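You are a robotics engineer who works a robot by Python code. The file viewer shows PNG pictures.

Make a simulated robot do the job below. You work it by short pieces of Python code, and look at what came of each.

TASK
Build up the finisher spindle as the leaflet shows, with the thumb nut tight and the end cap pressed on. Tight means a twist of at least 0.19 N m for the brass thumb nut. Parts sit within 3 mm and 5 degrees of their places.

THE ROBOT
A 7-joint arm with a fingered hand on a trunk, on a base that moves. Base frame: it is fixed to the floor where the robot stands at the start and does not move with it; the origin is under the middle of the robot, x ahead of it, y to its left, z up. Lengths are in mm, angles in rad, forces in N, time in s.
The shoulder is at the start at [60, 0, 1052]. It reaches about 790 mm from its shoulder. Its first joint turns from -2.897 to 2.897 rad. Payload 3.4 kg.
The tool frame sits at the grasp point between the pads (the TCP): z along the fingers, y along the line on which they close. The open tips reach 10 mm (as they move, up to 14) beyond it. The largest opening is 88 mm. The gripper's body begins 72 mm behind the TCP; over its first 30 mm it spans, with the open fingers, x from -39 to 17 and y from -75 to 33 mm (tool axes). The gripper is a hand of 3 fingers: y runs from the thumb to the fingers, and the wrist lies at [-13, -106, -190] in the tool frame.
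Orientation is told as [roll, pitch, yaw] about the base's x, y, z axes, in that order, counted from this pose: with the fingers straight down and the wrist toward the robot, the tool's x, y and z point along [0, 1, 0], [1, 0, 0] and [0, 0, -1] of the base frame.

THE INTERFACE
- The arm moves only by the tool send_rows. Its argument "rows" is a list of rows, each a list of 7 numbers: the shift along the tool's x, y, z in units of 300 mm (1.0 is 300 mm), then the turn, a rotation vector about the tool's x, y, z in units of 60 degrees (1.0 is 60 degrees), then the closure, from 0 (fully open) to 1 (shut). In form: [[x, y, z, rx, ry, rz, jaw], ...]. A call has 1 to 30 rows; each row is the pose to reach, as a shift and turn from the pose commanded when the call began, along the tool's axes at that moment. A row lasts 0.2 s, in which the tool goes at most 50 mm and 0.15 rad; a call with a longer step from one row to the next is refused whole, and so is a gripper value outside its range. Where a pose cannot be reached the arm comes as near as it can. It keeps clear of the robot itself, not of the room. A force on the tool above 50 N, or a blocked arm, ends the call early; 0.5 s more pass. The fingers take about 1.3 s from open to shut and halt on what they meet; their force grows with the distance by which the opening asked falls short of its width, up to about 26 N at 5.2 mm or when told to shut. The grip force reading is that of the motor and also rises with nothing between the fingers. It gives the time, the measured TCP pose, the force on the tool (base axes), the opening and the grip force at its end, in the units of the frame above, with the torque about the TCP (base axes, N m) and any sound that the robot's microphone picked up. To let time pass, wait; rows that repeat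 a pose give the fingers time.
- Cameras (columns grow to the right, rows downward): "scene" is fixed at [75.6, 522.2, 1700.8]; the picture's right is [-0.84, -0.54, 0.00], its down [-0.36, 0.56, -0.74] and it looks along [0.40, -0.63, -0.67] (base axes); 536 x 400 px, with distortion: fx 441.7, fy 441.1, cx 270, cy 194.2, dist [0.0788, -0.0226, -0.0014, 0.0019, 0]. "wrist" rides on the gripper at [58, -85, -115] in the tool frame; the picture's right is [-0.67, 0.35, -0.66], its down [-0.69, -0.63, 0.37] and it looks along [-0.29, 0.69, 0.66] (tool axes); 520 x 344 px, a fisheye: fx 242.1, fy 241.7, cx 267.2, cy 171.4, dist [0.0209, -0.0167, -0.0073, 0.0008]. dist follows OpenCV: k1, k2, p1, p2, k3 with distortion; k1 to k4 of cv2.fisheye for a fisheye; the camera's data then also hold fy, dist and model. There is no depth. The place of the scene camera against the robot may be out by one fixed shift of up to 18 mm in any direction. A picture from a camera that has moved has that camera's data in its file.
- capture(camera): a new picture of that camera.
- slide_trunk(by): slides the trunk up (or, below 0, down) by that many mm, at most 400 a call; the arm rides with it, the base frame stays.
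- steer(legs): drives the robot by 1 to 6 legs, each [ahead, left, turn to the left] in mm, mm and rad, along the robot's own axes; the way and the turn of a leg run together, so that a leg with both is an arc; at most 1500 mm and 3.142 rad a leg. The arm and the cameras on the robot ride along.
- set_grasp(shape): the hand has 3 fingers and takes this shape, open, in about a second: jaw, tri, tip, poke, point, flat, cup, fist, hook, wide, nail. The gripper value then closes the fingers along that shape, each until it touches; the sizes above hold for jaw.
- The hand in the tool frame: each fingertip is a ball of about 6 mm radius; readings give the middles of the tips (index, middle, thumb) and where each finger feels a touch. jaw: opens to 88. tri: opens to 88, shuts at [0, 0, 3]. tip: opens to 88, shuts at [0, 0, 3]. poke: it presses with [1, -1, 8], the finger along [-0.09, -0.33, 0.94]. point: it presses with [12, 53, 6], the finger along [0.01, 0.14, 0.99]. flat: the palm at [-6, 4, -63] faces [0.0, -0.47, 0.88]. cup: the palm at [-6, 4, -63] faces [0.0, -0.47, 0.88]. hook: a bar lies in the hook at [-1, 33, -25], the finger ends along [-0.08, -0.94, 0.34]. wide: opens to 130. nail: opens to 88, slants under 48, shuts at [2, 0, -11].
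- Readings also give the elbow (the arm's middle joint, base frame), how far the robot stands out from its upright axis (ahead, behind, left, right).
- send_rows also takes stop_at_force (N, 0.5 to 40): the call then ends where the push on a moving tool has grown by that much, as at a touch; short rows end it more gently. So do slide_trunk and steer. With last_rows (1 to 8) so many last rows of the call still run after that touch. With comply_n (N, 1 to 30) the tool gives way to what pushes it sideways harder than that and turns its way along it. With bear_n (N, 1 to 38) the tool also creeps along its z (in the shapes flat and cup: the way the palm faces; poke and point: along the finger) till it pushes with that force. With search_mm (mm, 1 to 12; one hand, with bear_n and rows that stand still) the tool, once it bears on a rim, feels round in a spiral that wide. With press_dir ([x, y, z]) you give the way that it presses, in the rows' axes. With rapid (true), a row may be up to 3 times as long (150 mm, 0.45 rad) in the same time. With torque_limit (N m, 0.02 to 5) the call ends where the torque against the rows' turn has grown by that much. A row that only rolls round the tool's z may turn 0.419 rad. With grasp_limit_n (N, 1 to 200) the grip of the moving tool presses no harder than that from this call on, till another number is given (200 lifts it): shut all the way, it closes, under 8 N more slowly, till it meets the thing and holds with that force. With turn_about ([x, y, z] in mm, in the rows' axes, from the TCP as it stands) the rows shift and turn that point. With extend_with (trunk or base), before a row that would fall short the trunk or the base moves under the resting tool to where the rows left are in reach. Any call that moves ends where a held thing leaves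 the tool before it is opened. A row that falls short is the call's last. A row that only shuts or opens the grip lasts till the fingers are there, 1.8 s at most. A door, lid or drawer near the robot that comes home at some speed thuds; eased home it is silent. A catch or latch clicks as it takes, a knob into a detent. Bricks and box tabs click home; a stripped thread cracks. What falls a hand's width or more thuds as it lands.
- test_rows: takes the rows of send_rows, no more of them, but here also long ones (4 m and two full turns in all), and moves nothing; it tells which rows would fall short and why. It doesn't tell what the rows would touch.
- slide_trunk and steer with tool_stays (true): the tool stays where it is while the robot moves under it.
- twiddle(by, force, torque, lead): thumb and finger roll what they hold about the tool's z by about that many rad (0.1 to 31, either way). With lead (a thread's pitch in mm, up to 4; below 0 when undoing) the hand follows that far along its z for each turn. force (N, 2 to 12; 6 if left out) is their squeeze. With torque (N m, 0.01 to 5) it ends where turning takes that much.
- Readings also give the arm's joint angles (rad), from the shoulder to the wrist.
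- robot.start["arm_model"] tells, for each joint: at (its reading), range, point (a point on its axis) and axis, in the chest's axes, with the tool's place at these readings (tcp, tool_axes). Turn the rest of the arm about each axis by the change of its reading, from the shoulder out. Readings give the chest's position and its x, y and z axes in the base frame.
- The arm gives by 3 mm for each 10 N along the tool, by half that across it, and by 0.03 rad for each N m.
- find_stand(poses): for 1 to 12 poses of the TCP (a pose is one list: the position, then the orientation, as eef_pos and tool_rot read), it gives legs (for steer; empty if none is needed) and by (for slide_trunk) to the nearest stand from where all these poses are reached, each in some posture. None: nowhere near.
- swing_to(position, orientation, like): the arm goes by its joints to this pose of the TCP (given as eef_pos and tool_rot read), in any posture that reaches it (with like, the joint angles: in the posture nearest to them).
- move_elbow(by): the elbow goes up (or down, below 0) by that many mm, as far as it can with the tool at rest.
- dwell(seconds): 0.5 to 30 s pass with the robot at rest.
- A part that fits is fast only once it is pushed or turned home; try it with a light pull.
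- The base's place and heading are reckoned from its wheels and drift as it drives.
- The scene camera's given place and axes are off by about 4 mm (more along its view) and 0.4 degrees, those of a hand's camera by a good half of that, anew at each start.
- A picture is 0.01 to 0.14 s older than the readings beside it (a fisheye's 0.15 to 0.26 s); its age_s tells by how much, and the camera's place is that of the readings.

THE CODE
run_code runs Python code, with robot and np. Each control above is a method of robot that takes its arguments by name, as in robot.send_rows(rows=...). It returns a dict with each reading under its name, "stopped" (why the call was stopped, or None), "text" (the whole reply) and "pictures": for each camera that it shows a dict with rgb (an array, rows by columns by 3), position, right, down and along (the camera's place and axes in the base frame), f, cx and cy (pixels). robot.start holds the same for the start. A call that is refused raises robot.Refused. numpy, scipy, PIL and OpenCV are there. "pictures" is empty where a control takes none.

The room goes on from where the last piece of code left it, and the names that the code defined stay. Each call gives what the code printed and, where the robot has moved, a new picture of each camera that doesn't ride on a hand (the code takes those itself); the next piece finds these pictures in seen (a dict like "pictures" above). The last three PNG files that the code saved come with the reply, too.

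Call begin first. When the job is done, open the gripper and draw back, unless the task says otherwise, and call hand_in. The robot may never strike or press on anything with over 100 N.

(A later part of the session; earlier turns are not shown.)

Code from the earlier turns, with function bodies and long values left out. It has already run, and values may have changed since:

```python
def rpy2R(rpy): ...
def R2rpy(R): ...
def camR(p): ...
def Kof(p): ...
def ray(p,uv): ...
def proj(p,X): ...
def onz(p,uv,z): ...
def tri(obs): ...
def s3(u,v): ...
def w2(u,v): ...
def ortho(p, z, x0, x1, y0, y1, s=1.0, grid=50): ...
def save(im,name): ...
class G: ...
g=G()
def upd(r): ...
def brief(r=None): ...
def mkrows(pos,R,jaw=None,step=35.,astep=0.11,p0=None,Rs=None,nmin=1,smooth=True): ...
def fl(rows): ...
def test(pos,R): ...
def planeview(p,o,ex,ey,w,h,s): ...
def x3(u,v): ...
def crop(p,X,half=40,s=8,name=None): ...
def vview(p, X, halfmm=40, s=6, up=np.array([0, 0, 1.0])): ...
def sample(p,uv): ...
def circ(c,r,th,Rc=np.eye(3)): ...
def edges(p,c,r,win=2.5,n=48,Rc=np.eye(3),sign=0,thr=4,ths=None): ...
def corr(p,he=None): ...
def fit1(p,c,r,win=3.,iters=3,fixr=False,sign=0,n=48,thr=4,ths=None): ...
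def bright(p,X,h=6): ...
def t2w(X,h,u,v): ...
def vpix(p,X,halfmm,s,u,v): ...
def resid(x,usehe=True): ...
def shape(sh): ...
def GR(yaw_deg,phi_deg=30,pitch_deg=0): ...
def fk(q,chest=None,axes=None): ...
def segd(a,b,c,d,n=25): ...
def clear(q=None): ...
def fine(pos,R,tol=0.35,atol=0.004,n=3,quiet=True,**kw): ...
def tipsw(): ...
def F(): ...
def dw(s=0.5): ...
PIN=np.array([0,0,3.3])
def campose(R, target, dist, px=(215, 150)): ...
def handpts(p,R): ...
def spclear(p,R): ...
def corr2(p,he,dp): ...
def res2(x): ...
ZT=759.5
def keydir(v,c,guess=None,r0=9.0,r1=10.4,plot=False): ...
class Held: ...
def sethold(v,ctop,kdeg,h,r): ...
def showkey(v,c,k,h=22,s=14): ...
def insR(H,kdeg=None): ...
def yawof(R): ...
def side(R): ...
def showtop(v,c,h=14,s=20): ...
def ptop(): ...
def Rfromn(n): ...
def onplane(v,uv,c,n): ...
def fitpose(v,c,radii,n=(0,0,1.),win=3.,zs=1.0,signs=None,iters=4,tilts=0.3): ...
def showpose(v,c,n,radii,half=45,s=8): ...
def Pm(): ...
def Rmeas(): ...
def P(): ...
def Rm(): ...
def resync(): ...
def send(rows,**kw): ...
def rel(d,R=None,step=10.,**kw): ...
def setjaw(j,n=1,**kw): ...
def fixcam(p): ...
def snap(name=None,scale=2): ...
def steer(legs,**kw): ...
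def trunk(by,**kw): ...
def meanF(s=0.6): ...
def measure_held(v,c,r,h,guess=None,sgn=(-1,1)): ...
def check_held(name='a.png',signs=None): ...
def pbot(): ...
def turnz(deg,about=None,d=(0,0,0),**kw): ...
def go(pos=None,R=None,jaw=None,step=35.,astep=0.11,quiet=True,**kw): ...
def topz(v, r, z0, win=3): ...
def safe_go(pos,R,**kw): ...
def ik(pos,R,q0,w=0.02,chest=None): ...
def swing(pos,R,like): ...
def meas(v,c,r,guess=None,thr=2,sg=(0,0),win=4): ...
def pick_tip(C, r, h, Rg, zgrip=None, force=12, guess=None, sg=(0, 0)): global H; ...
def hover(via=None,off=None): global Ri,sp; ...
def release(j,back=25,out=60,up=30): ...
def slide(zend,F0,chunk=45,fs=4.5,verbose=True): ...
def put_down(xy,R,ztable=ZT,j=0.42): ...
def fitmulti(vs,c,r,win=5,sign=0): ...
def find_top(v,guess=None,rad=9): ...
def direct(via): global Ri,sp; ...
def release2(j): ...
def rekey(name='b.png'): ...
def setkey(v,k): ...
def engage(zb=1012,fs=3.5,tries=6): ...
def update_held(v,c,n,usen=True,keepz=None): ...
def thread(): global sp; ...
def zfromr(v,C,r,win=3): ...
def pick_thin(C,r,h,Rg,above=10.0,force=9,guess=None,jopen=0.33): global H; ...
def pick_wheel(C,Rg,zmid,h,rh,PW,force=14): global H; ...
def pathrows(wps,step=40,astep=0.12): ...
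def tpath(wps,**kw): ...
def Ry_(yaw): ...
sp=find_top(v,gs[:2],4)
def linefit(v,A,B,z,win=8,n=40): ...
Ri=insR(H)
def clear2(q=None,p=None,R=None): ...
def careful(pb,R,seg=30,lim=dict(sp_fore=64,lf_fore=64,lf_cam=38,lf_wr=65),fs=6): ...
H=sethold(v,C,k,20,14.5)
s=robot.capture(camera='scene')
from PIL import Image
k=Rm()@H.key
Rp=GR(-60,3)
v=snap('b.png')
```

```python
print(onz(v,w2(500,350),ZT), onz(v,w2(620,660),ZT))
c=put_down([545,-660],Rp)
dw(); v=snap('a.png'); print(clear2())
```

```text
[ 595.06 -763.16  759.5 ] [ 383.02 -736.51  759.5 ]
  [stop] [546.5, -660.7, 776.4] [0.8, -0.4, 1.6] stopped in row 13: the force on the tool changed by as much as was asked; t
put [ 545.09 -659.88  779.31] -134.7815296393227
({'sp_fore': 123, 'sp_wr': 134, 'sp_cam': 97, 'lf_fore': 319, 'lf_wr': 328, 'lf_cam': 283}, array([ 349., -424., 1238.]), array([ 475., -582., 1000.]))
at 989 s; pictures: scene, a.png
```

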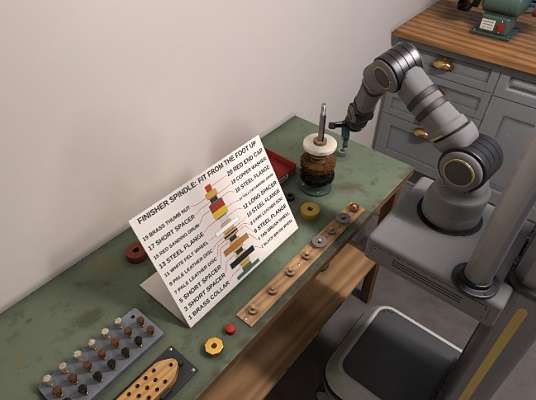

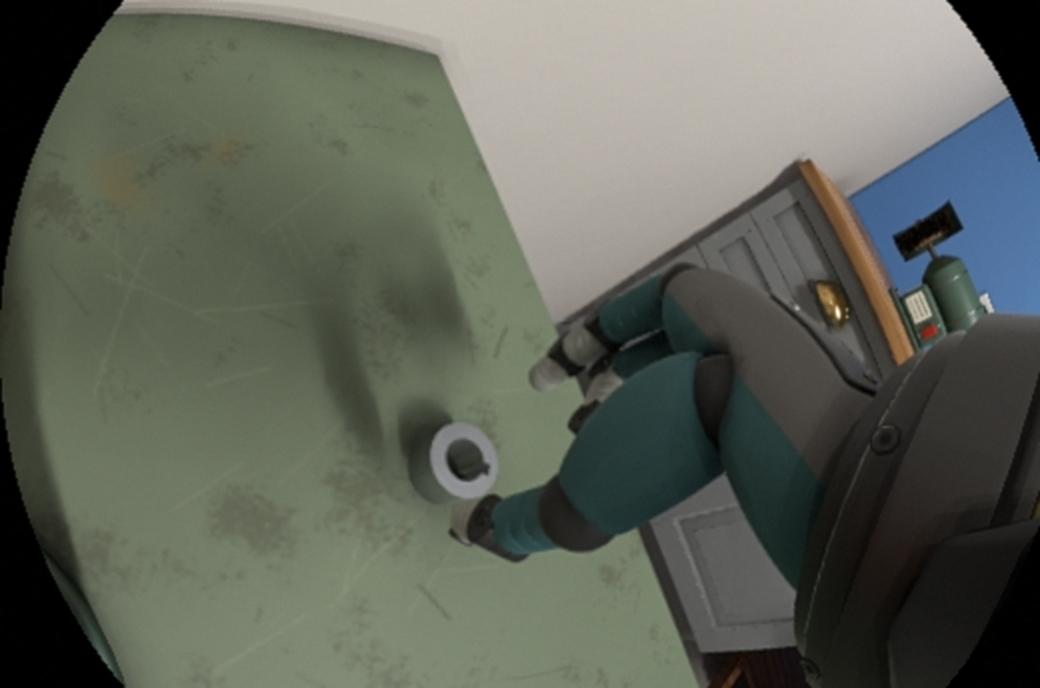

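```python
Rg=GR(15,30)
print(test([545,-660,830],Rg))
careful([545,-660,830],Rg); print(g.last['joint angles'])
v,c,n=pick_tip([545.1,-659.9,779.5],14.5,20,Rg,zgrip=773,force=12,guess=-135)
```

```text
every row is in reach
fingertips at the last pose, as now bent (base frame): [[575.0, -650.0, 826.0], [549.0, -687.0, 860.0], [514.0, -667.0, 827.0]]
[ 545. -660.  830.] {'sp_fore': 301, 'sp_wr': 255, 'sp_cam': 237, 'lf_fore': 492, 'lf_wr': 444, 'lf_cam': 428} [ 235. -612. 1086.]
[1.185, 1.552, 1.04, 0.819, -0.311, 1.194, -0.958]
  rim [ 546.45 -657.66  779.5 ] 14.6 0.98 bore [ 546.53 -657.73] 8.18 0.94 key [-135.5, 25.0, 176.0]
  rim [ 545.78 -658.13  779.5 ] 14.52 1.0 bore [ 545.82 -658.11] 8.2 0.94 key [-135.0, 26.0, 132.0]
  off [-0.87 -0.44  0.  ]
t 1008.7 pos [545.5, -659.6, 775.8] rot [0.523, 0.003, 0.263] F [-1.4, 0.2, 0.0] T [-0.02, -0.02, 0.02] w 22.6 gf 11.9 stop None
   [[1.2, 15.1, 3.3], [-6.0, -2.0, -47.7], [-0.7, -20.1, 2.0]] [[0.7, 12.7, 3.0], None, [-0.7, -16.1, 1.7]]
  rim [ 544.86 -658.54  779.5 ] 14.59 0.83 bore [ 544.68 -658.73] 8.28 0.94 key [-134.0, 26.0, 130.0]
held top [ 3.04 -1.4  -2.46] up [ 0.5  -0.   -0.87] key [-0.45 -0.86 -0.26]
   22.6 [[-0.1, 12.1, 3.5], None, [0.0, -16.7, 2.4]]
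shift [-0.55 -0.24  0.79] tilt deg [-0.4  -0.69] was [0.03 0.01] inl 0.87
at 1011 s; pictures: scene, b.png, a.png
```

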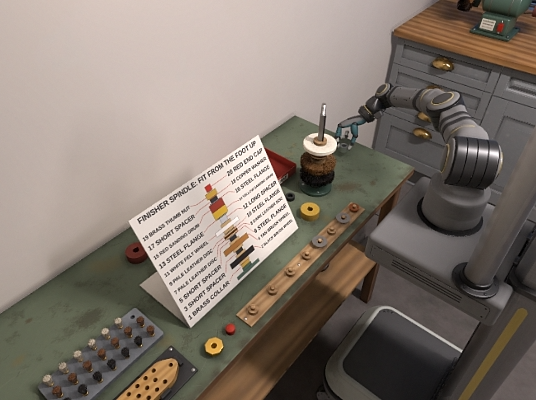

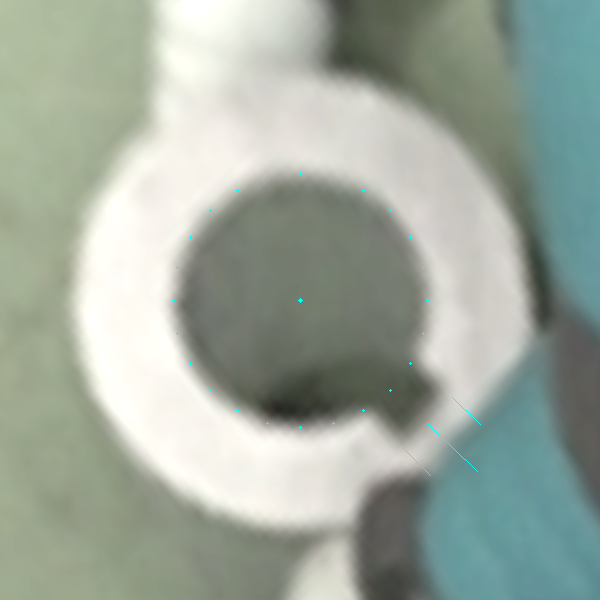

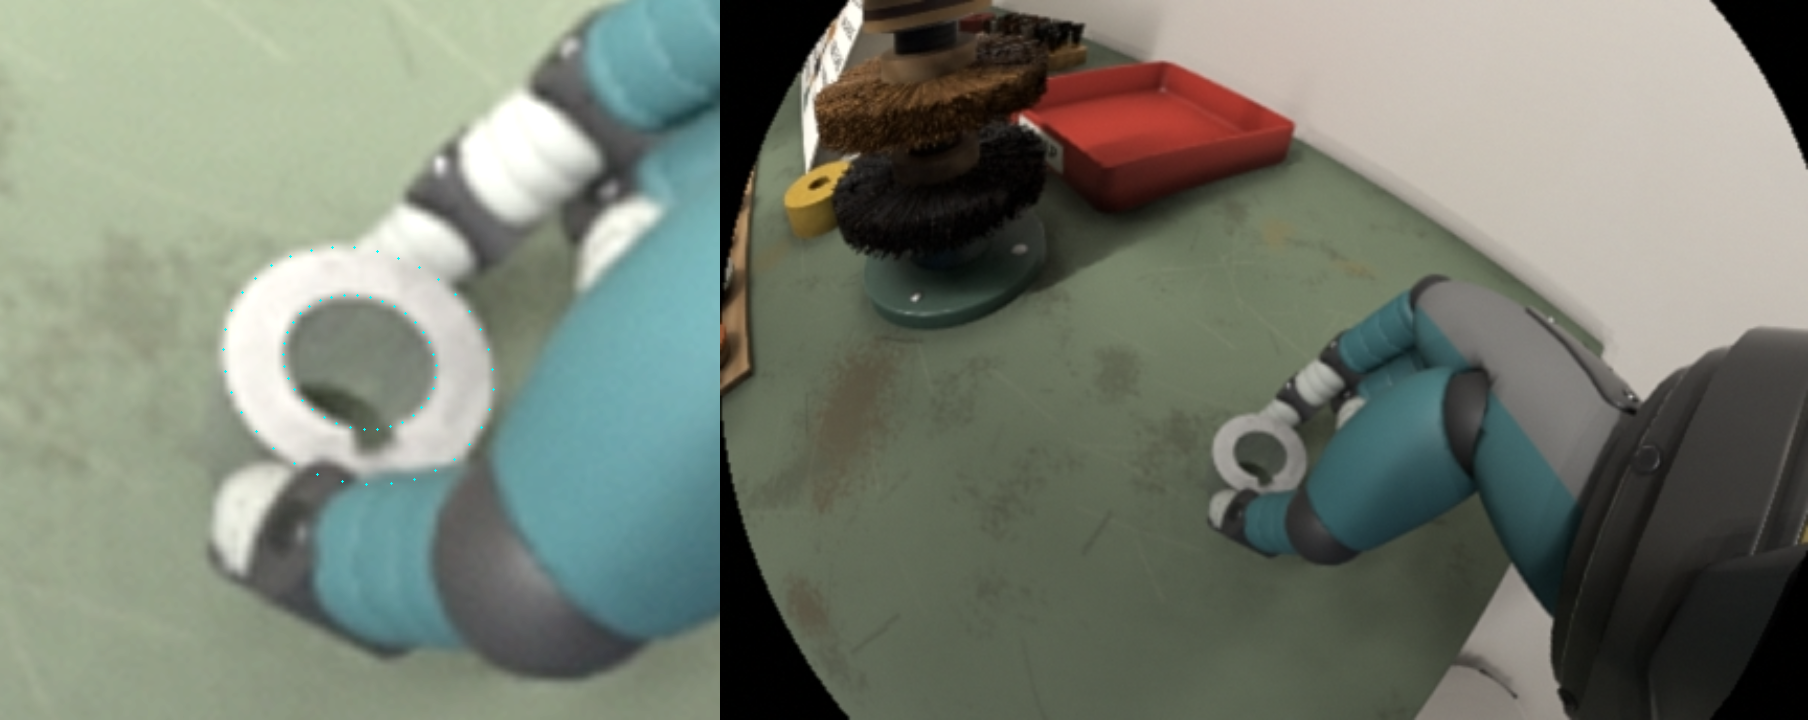

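```python
safe_go([545,-650,1100],Rg); print(g.last['joint angles'],clear2())
v,c,n=hover([545,-560,1110]); update_held(v,c,n,False)
save(g.im1,'b.png'); v=snap('a.png'); print(clear2())
```

```text
[1.201, 1.108, 1.234, 0.778, -0.222, 1.538, -0.621] ({'sp_fore': 337, 'sp_wr': 267, 'sp_cam': 284, 'lf_fore': 531, 'lf_wr': 459, 'lf_cam': 459}, array([ 227., -591., 1207.]), array([ 470., -780., 1259.]))
insert yaw -36.8
shift [-0.52 -0.08  0.82] tilt deg [ 0.43 -0.65] was [ 0.11 -0.04] inl 0.82
spindle [ 540.93 -462.66 1061.7 ] 0.75 score 2.56
[2.478, 0.347, 2.161, 2.238, 0.072, 0.354, 0.271]
({'sp_fore': 252, 'sp_wr': 129, 'sp_cam': 183, 'lf_fore': 411, 'lf_wr': 313, 'lf_cam': 309}, array([  89., -430., 1352.]), array([ 372., -511., 1246.]))
at 1017 s; pictures: scene, b.png, a.png
```

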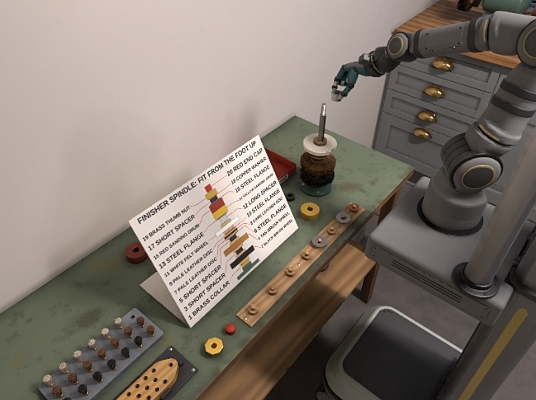

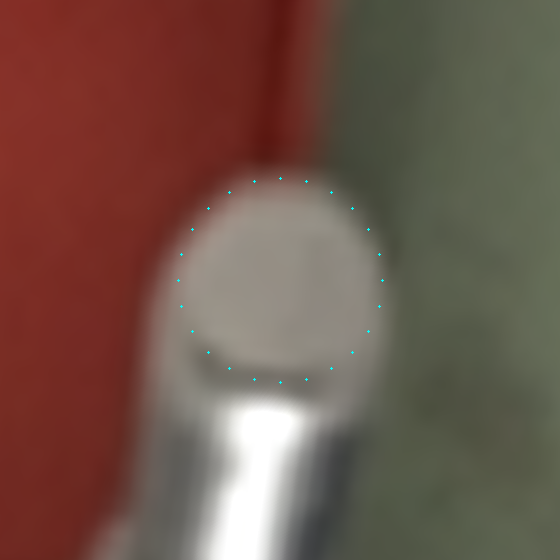

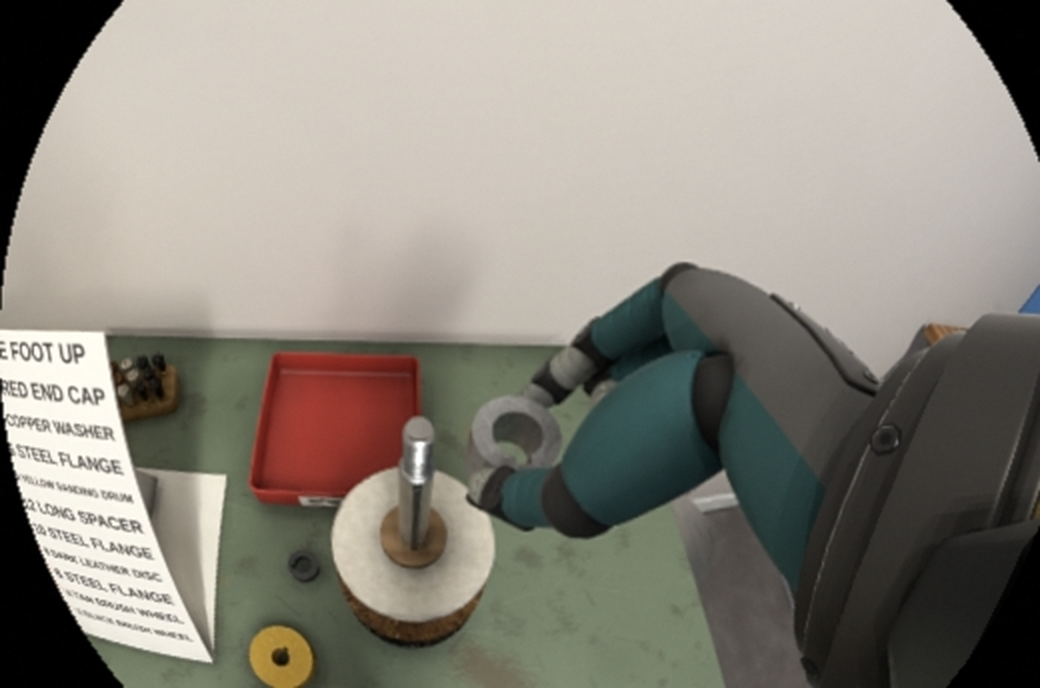

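```python
print(test(np.r_[sp,955]-Ri@H.top,Ri))
ok=thread()
if ok: ok=engage(zb=1008)
if ok: print(slide(955,np.array([0,0,-0.2])), ptop())
print(g.last['joint angles'])
```

```text
every row is in reach
fingertips at the last pose, as now bent (base frame): [[554.0, -472.0, 948.0], [521.0, -488.0, 991.0], [526.0, -451.0, 949.0]]
on thread: part moved [0.78 0.06 0.01] inl 0.83 spindle-part [-1.58  0.55] 1.0 key [174.5, 25.0, 99.0]
engage [0.  0.1 0.4] [ 540.35 -462.34 1008.07]
 z 983.0 F [0.5 0.1 0.2] w 19.2 
 z 969.0 F [-0.4 -1.4  0. ] w 19.2 
  [stop] [541.2, -464.7, 956.8] [-1.4, 2.2, 2.9] stopped in row 10: the force on the tool changed by as much as was asked; t
 z 960.5 F [-1.   1.9  2.8] w 20.4 stop
stop [ 541.02 -462.45  960.45]
[1.414, 0.408, 1.143, 2.351, 0.18, -0.136, 0.091]
at 1037 s; pictures: scene, a.png, b.png
```

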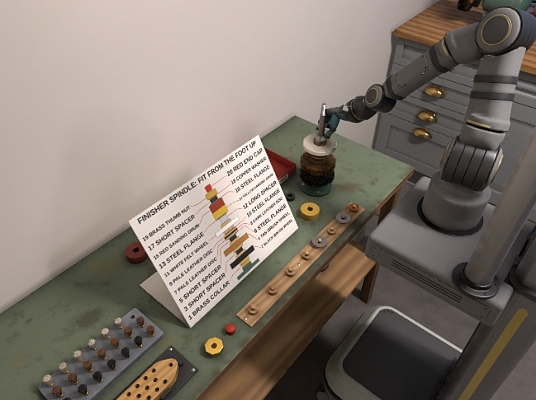

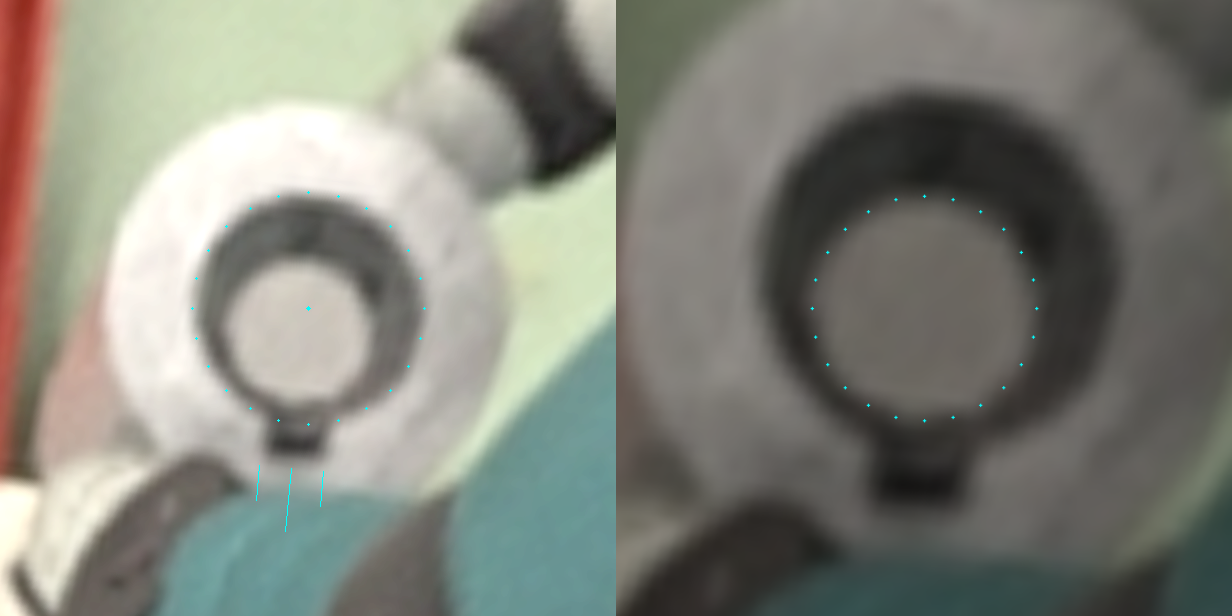

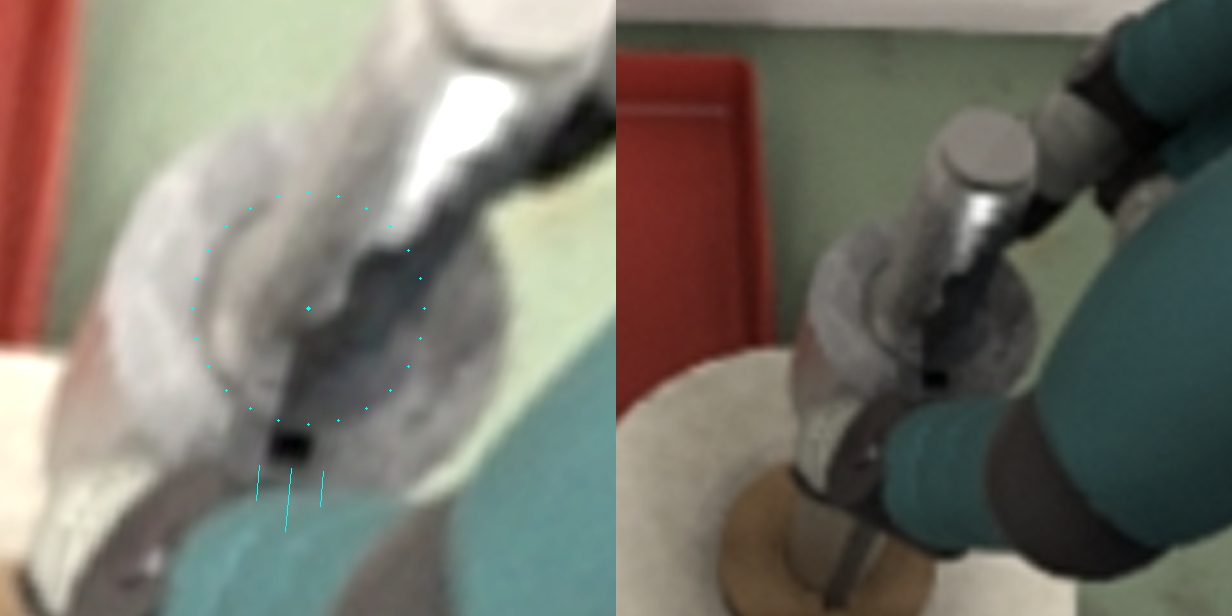

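```python
v=release2(0.42); dw()
SP=np.array([540.8,-462.6])
print(topz(v,14.5,960))
v=snap('a.png'); print(P(),clear2(),g.last['joint angles'])
for k in g.last:
    if k not in('text','pictures'): print(k,g.last[k])
```

```text
open 49.3 None
!! short [ 54.95 -43.12  -1.05] chest axes: [[0.9953, -0.0963, 0.0007], [0.0963, 0.9953, -0.0002], [-0.0006, 0.0003, 1.0]]
(array([ 540.89, -462.07,  960.99]), np.float64(0.828125))
[ 470.1 -478.   979.6] ({'sp_fore': 232, 'sp_wr': 129, 'sp_cam': 153, 'lf_fore': 391, 'lf_wr': 297, 'lf_cam': 287}, array([  86., -468., 1338.]), array([ 324., -497., 1138.])) [2.22, 0.445, 1.777, 2.562, 0.087, -0.024, 0.056]
stopped None
time 1043.5
eef_pos [470.0, -478.1, 979.7]
tool_rot [0.524, 0.002, -0.646]
contact_force [0.5, 0.8, 0.3]
mean force [-0.28, 0.59, -0.08]
torque [-0.01, -0.01, 0.02]
width 49.4
grasp_force 0.0
shape tip
fingertips [[-0.1, 31.2, 2.6], [-6.6, -2.7, -38.6], [0.0, -32.3, 1.8]]
joint angles [2.22, 0.445, 1.777, 2.562, 0.087, -0.024, 0.056]
elbow [85.0, -470.3, 1337.5]
trunk travel left (down, up) [-573.0, 17.0]
robot x, y, heading [68.4, -362.9, -0.092]
stands out [446.0, 279.0, 277.0, 281.0]
chest position [72.3, -362.2, 1099.8]
chest axes [[0.9953, -0.0964, 0.0007], [0.0964, 0.9953, -0.0002], [-0.0007, 0.0003, 1.0]]
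at 1044 s; pictures: scene, c.png, a.png
```

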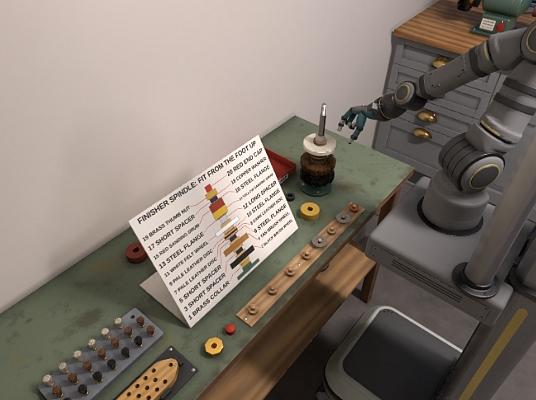

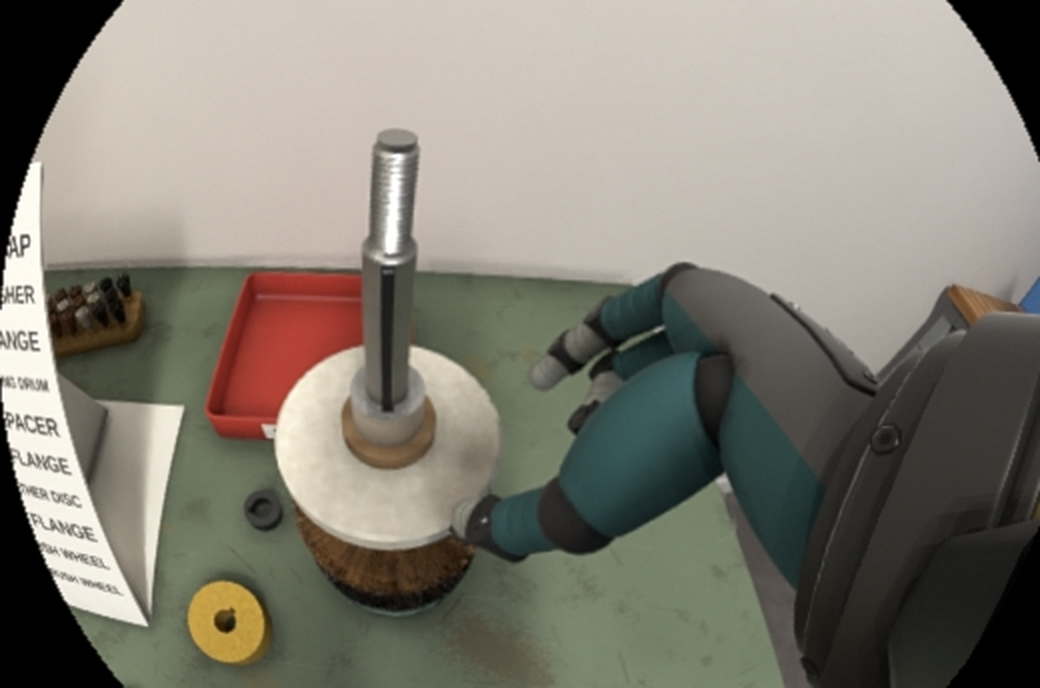

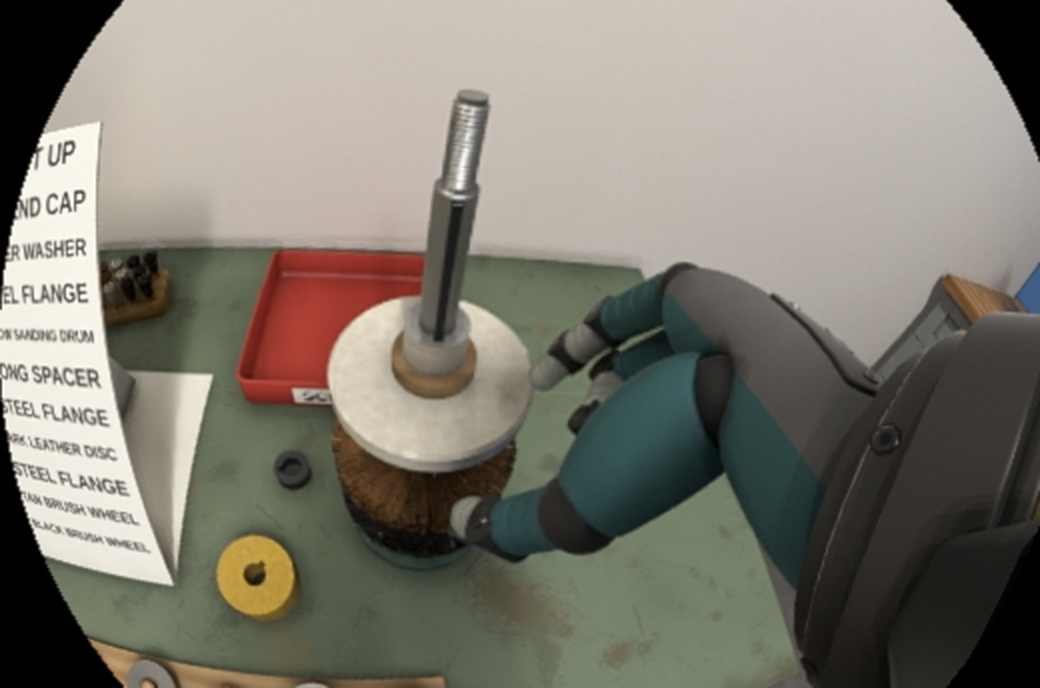

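```python
steer([[-100,-46,0]]); dw()
print(P(),g.last['joint angles'],clear2())
Rg=GR(-8,30)
print(test([385,-400,860],Rg))
careful([385,-400,860],Rg); dw(); print(g.last['joint angles'])
v=snap('a.png'); save(ortho(v,777.5,340,620,-480,-200,3),'b.png')
```

```text
base [-32.0, -401.0, -0.092] None
[ 366.5 -511.   979.8] [2.22, 0.445, 1.775, 2.56, 0.087, -0.024, 0.056] ({'sp_fore': 338, 'sp_wr': 239, 'sp_cam': 250, 'lf_fore': 490, 'lf_wr': 391, 'lf_cam': 385}, array([ -19., -505., 1339.]), array([ 220., -534., 1139.]))
every row is in reach
fingertips at the last pose, as now bent (base frame): [[416.0, -404.0, 857.0], [378.0, -426.0, 890.0], [353.0, -396.0, 858.0]]
[ 385. -400.  860.] {'sp_fore': 276, 'sp_wr': 192, 'sp_cam': 252, 'lf_fore': 385, 'lf_wr': 267, 'lf_cam': 267} [  98. -607. 1253.]
[1.286, 0.873, 0.977, 2.436, -0.194, -0.246, -0.237]
at 1056 s; pictures: scene, a.png, b.png
```

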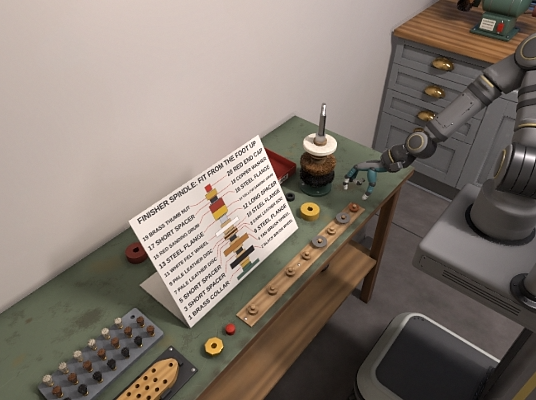

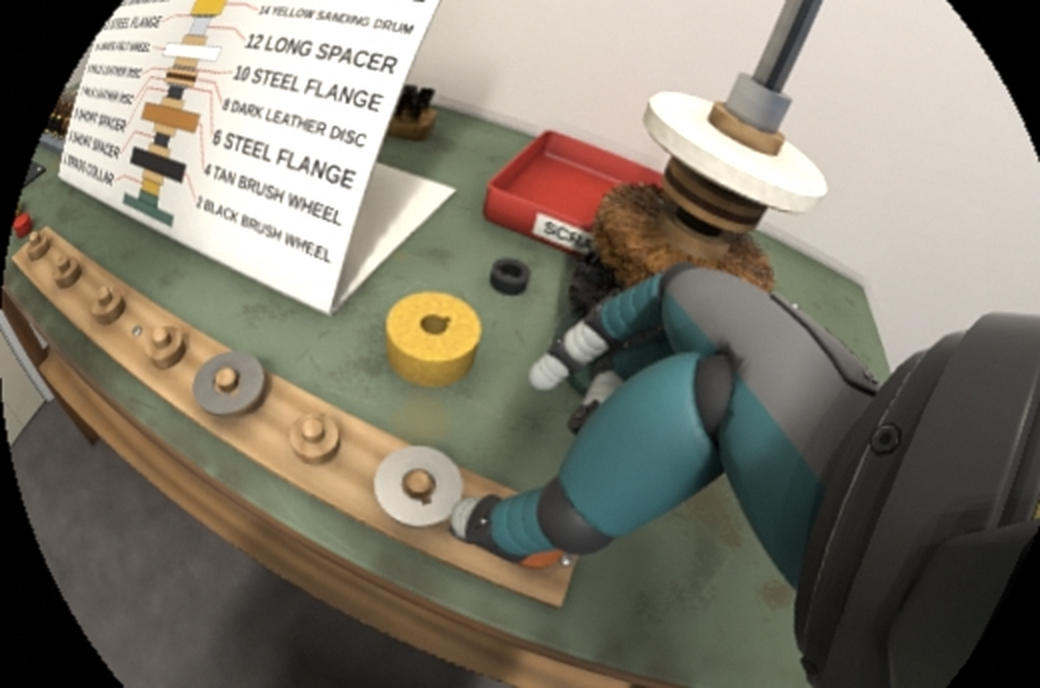

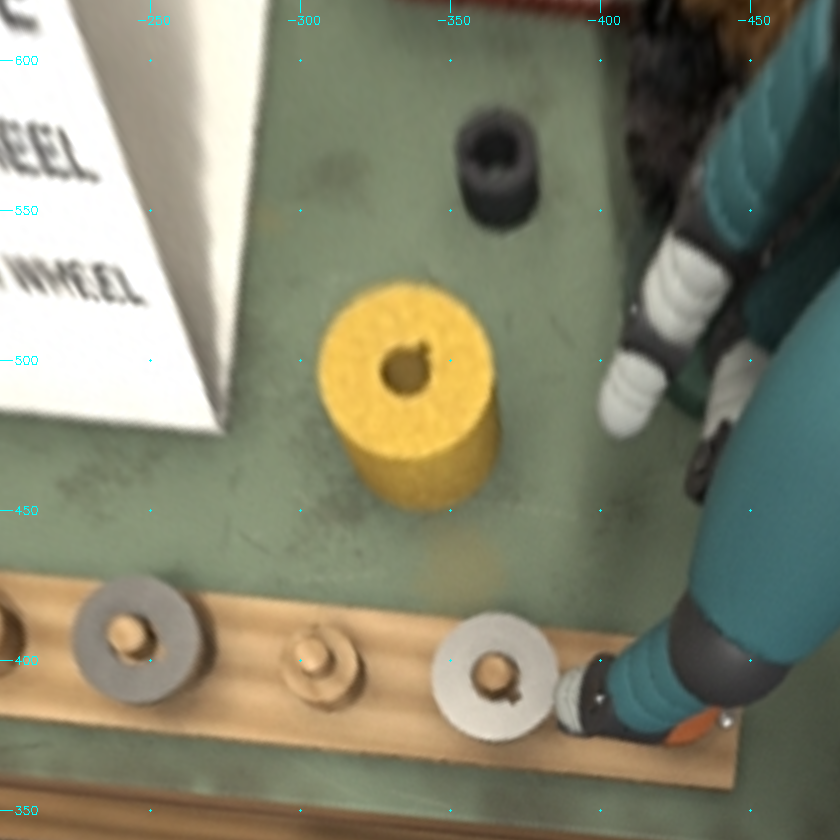

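```python
o=fit1(v,np.array([394,-365,777.5]),21,4); print(o[0],o[1],o[3])
print('bench edge',linefit(v,[345,-400],[362,-230],ZT))
setjaw(0.33,2); print(g.last['width'])
Rg=GR(-6,30)
v,c,n=pick_thin(o[0],21,2,Rg,guess=-140)
```

```text
[ 394.58 -364.9   777.5 ] 21.199314155486032 0.9583333333333334
bench edge (np.float64(84.40231027454331), np.float64(0.13423935127771314))
55.6
  far [ 393.65 -366.56  777.5 ] 21.19 -137.0
  [stop] [393.3, -368.7, 769.8] [-0.1, -0.1, 3.2] stopped in row 13: the force on the tool changed by as much as was asked; t
  touch at pinch z 766.9449835813783 [[-4.3, 38.0, 9.0], None, [-3.8, -38.6, 8.4]]
  r 21.25 off [ 2.71 -0.24 -0.35] reading-est [-0.82  0.91 -0.25]
t 1069.2 pos [394.5, -367.7, 777.7] rot [0.528, 0.001, -0.102] F [-4.1, 0.1, -0.6] T [0.01, -0.07, 0.0] w 28.9 gf 6.0 stop None
   [[-0.3, 16.4, 2.7], [-7.0, -1.5, -49.3], [-1.3, -23.8, 2.3]] [[0.5, 11.0, 2.1], None, [0.7, -19.7, 1.3]]
  gripped [ 395.93 -366.64  776.74] [ 5.49 -8.46] 0.45 (np.float64(-98.0), np.int64(30), 12)
Traceback (most recent call last):
  File "code112", line 5, in <module>
    v,c,n=pick_thin(o[0],21,2,Rg,guess=-140)
          ~~~~~~~~~^^^^^^^^^^^^^^^^^^^^^^^^^
  File "code84", line 19, in pick_thin
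    if r_['width']<2*r-9.5 or np.linalg.norm(n[:2])>0.15 or len(tz)<2 or max(tz)>6 or min(tz)<0: raise RuntimeError('bad grip, not lifting')
                                                                                                 ^^^^^^^^^^^^^^^^^^^^^^^^^^^^^^^^^^^^^^^^^^^
RuntimeError: bad grip, not lifting
at 1069 s; pictures: scene, b.png
```

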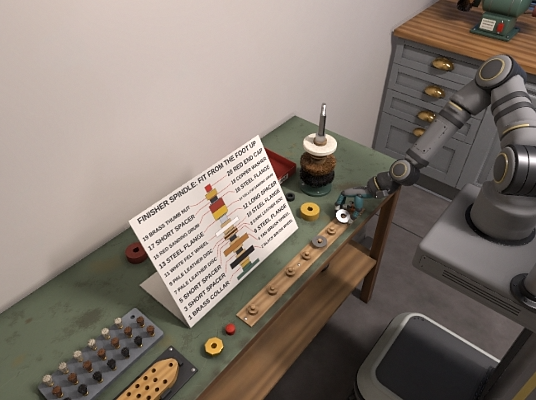

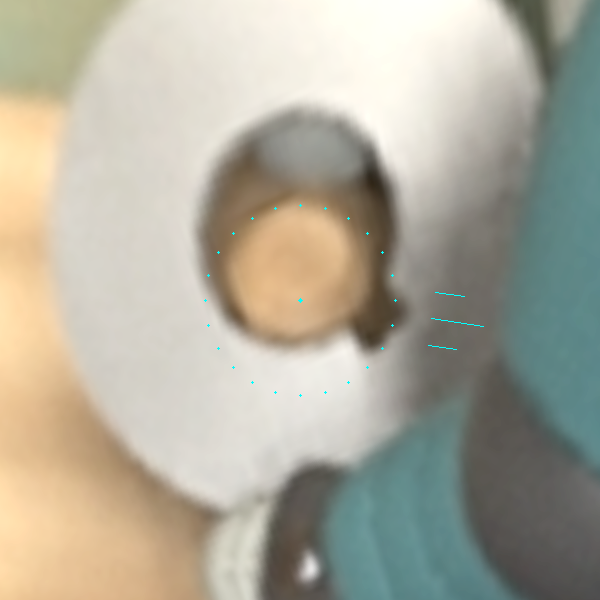

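```python
v=snap('a.png')
for j in [0.72,0.64,0.56,0.48,0.40,0.33]:
    setjaw(j,1); print(j,g.last['width'],g.last.get('touch'))
dw(); v=snap('b.png')
o=fit1(v,np.array([394,-366.5,777.5]),21,3); print(o[0],o[1],o[3], 'pinch',P()+Rm()@PIN, Pm()-P())
```

```text
0.72 28.9 [[-0.1, 10.9, 3.1], None, [-0.2, -20.1, 0.6]]
0.64 31.8 [None, None, [-0.5, -21.7, 1.2]]
0.56 38.3 None
0.48 45.9 None
0.4 53.4 None
0.33 60.7 None
[ 395.14 -366.21  777.5 ] 21.13768396253156 0.7708333333333334 pinch [ 396.24 -366.67  776.83] [-0.77  0.02 -0.58]
at 1074 s; pictures: scene, a.png, b.png
```

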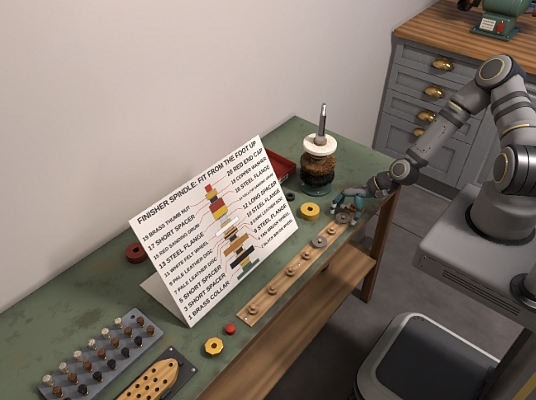

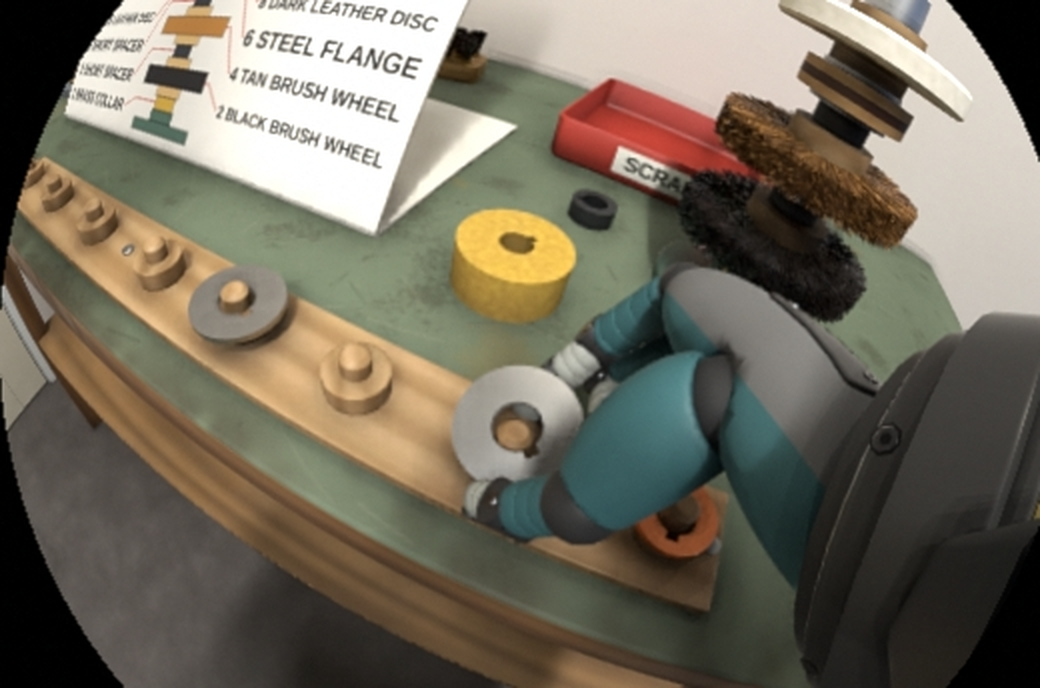

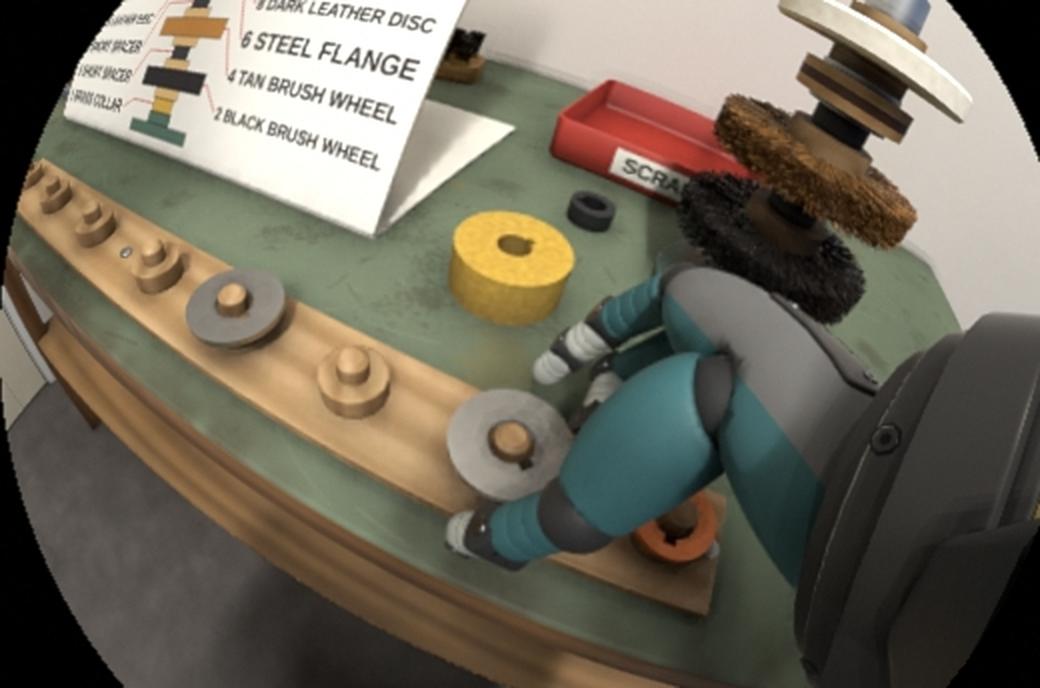

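```python
def repinch(C,r,h,dz,k,fl_=6,wmin=None,lift=True):
    global H
    if abs(dz)>0: rel([0,0,dz+4],step=4); rel([0,0,-4],step=2)
    dw(); v=snap(); o=fit1(v,np.array(C,float),r,2.5,fixr=True); o=fit1(v,o[0],r,1.2); d=o[0]-(P()+Rm()@PIN); print('  r',round(o[1],2),'off',d,'reading-est',Pm()-P())
    d[2]=0
    if np.linalg.norm(d)>0.6: rel(d)
    setjaw(1.0,2,grasp_limit_n=fl_); r_=dw(); brief(); print('  ',r_['fingertips'],r_.get('touch'))
    v=snap(); c,n,inl=fitpose(v,o[0],[r,8.2],zs=0.3); kd=keydir(v,c,k); print('  gripped',c,np.degrees(np.arcsin(n[:2])),round(inl,2),kd)
    save(showkey(v,c,kd[0],r+5,600/(2*r+10)),'b.png')
    tz=[t[2] for t in (r_.get('touch') or []) if t]
    if r_['width']<(2*r-9.5 if wmin is None else wmin) or np.linalg.norm(n[:2])>0.15 or len(tz)<2 or max(tz)>6 or min(tz)<0: raise RuntimeError('bad grip, not lifting')
    H=sethold(v,c,kd[0],h,r)
    if not lift: return v,c,n
    rel([0,0,20],step=5); r_=dw(); print('  ',r_['width'],r_['grasp_force'],r_.get('touch'))
    return check_held('a.png')
v,c,n=repinch([395.1,-366.2,777.5],21,2,1.1,-140)
```

```text
r 21.07 off [-0.79  0.51 -0.04] reading-est [-0.11 -0.12 -1.39]
t 1078.6 pos [395.7, -368.2, 779.0] rot [0.527, 0.002, -0.102] F [-0.4, 0.1, -0.8] T [0.01, 0.02, -0.02] w 36.8 gf 5.6 stop None
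   [[0.4, 22.2, 2.7], [-6.6, -2.8, -47.7], [-0.2, -27.8, 2.4]] [[-0.6, 18.1, 2.8], None, [-0.1, -23.3, 1.8]]
  gripped [ 393.77 -365.59  777.53] [-1.11  0.05] 0.72 (np.float64(-134.5), np.int64(25), 94)
held top [ 0.32 -1.55  3.28] up [ 0.5  -0.   -0.86] key [-0.68 -0.62 -0.39]
   36.8 5.8 [[-0.2, 18.0, 3.6], None, [-0.5, -23.3, 3.0]]
shift [ 0.08 -0.01 -0.23] tilt deg [-1.37 -0.04] was [0.   0.03] inl 0.82
at 1081 s; pictures: scene, b.png, a.png
```

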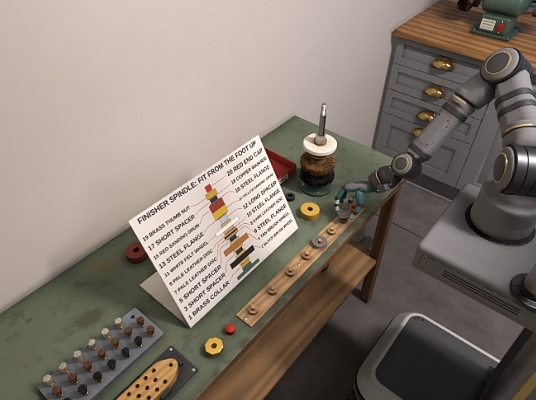

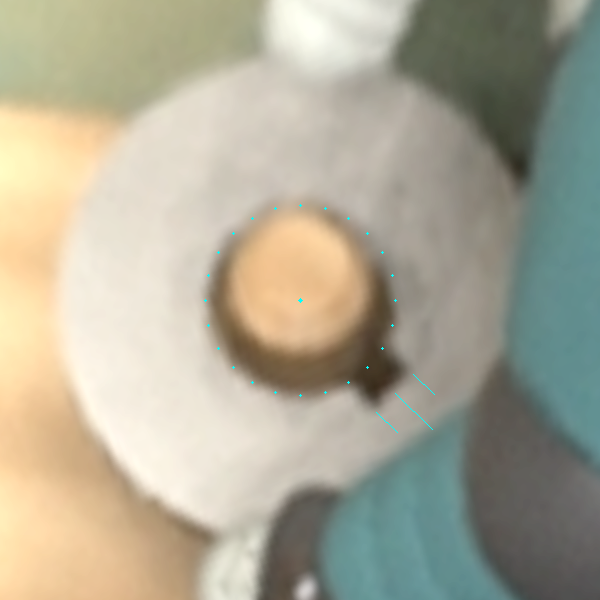

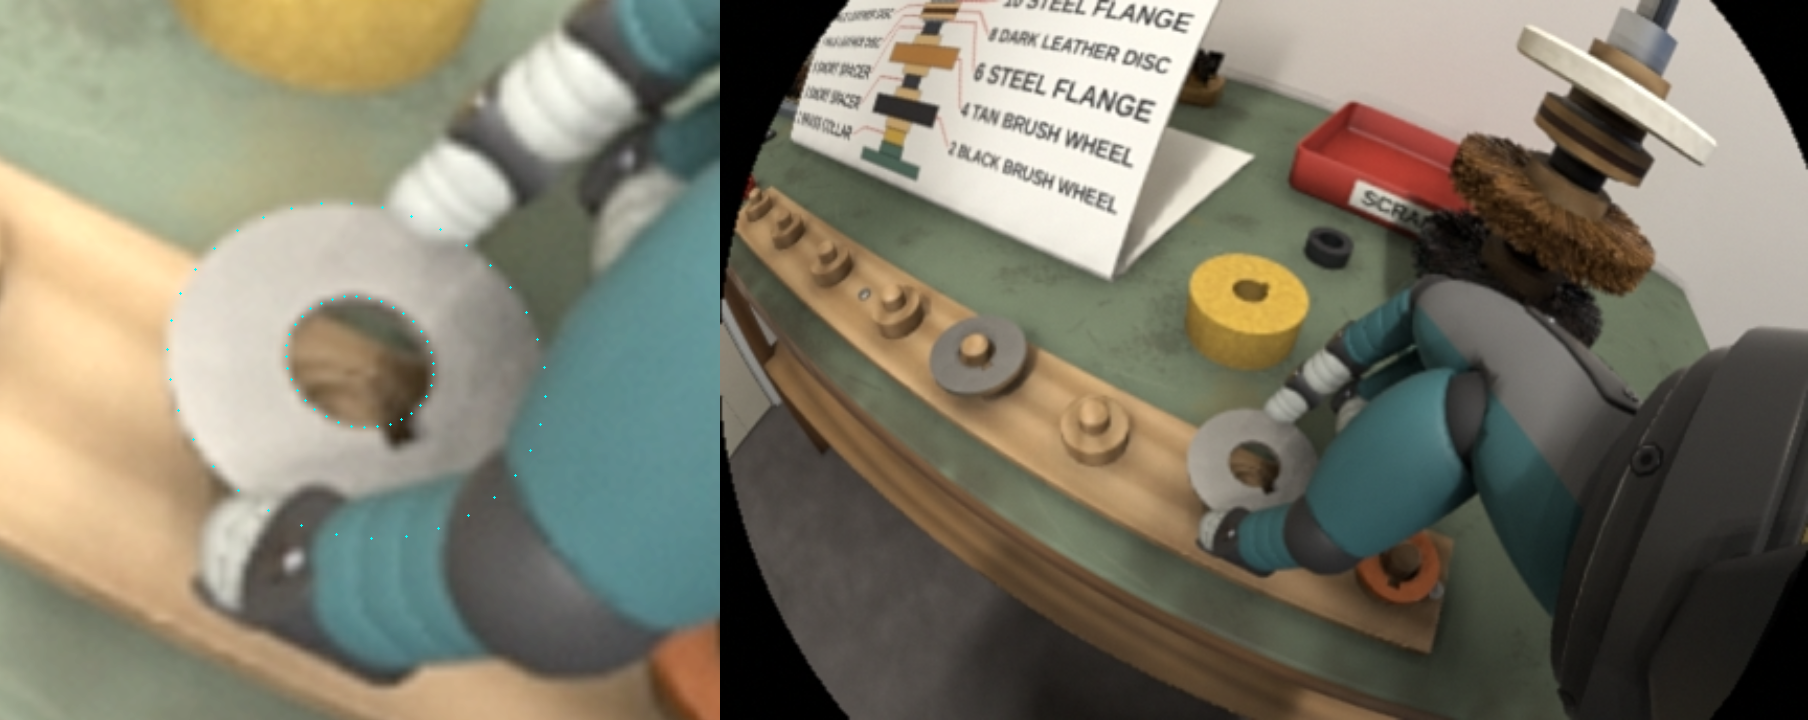

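```python
print(tpath([([420,-400,1090],GR(-20,30)),([500,-480,1090],insR(H))]))
safe_go([400,-380,900],Rg,step=20); print(g.last['joint angles'],clear2())
safe_go([440,-400,1090],GR(-20,30),step=25); print(g.last['joint angles'],clear2())
v,c,n=hover([500,-470,1095]); update_held(v,c,n,False)
save(g.im1,'b.png'); v=snap('a.png'); print(clear2(), g.last['width'], g.last.get('touch'))
```

```text
every row is in reach
[1.272, 0.737, 1.114, 2.426, -0.119, -0.159, -0.148] ({'sp_fore': 256, 'sp_wr': 178, 'sp_cam': 243, 'lf_fore': 376, 'lf_wr': 256, 'lf_cam': 256}, array([  98., -580., 1283.]), array([ 285., -472., 1058.]))
[2.159, 0.316, 2.166, 2.215, 0.077, 0.346, 0.298] ({'sp_fore': 300, 'sp_wr': 176, 'sp_cam': 259, 'lf_fore': 435, 'lf_wr': 313, 'lf_cam': 313}, array([  12., -471., 1354.]), array([ 306., -461., 1249.]))
insert yaw -57.3
shift [-0.05 -0.37 -0.33] tilt deg [-3.96  0.67] was [0.   0.06] inl 0.58
spindle [ 538.73 -461.6  1061.7 ] 0.92 score 1.42
[2.616, -0.079, 2.539, 2.025, -0.503, 0.3, 1.452]
({'sp_fore': 246, 'sp_wr': 124, 'sp_cam': 173, 'lf_fore': 382, 'lf_wr': 300, 'lf_cam': 285}, array([  82., -401., 1357.]), array([ 363., -455., 1233.])) 36.9 [[0.1, 17.1, 3.9], None, [-0.4, -23.1, 2.9]]
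at 1088 s; pictures: scene, b.png, a.png
```

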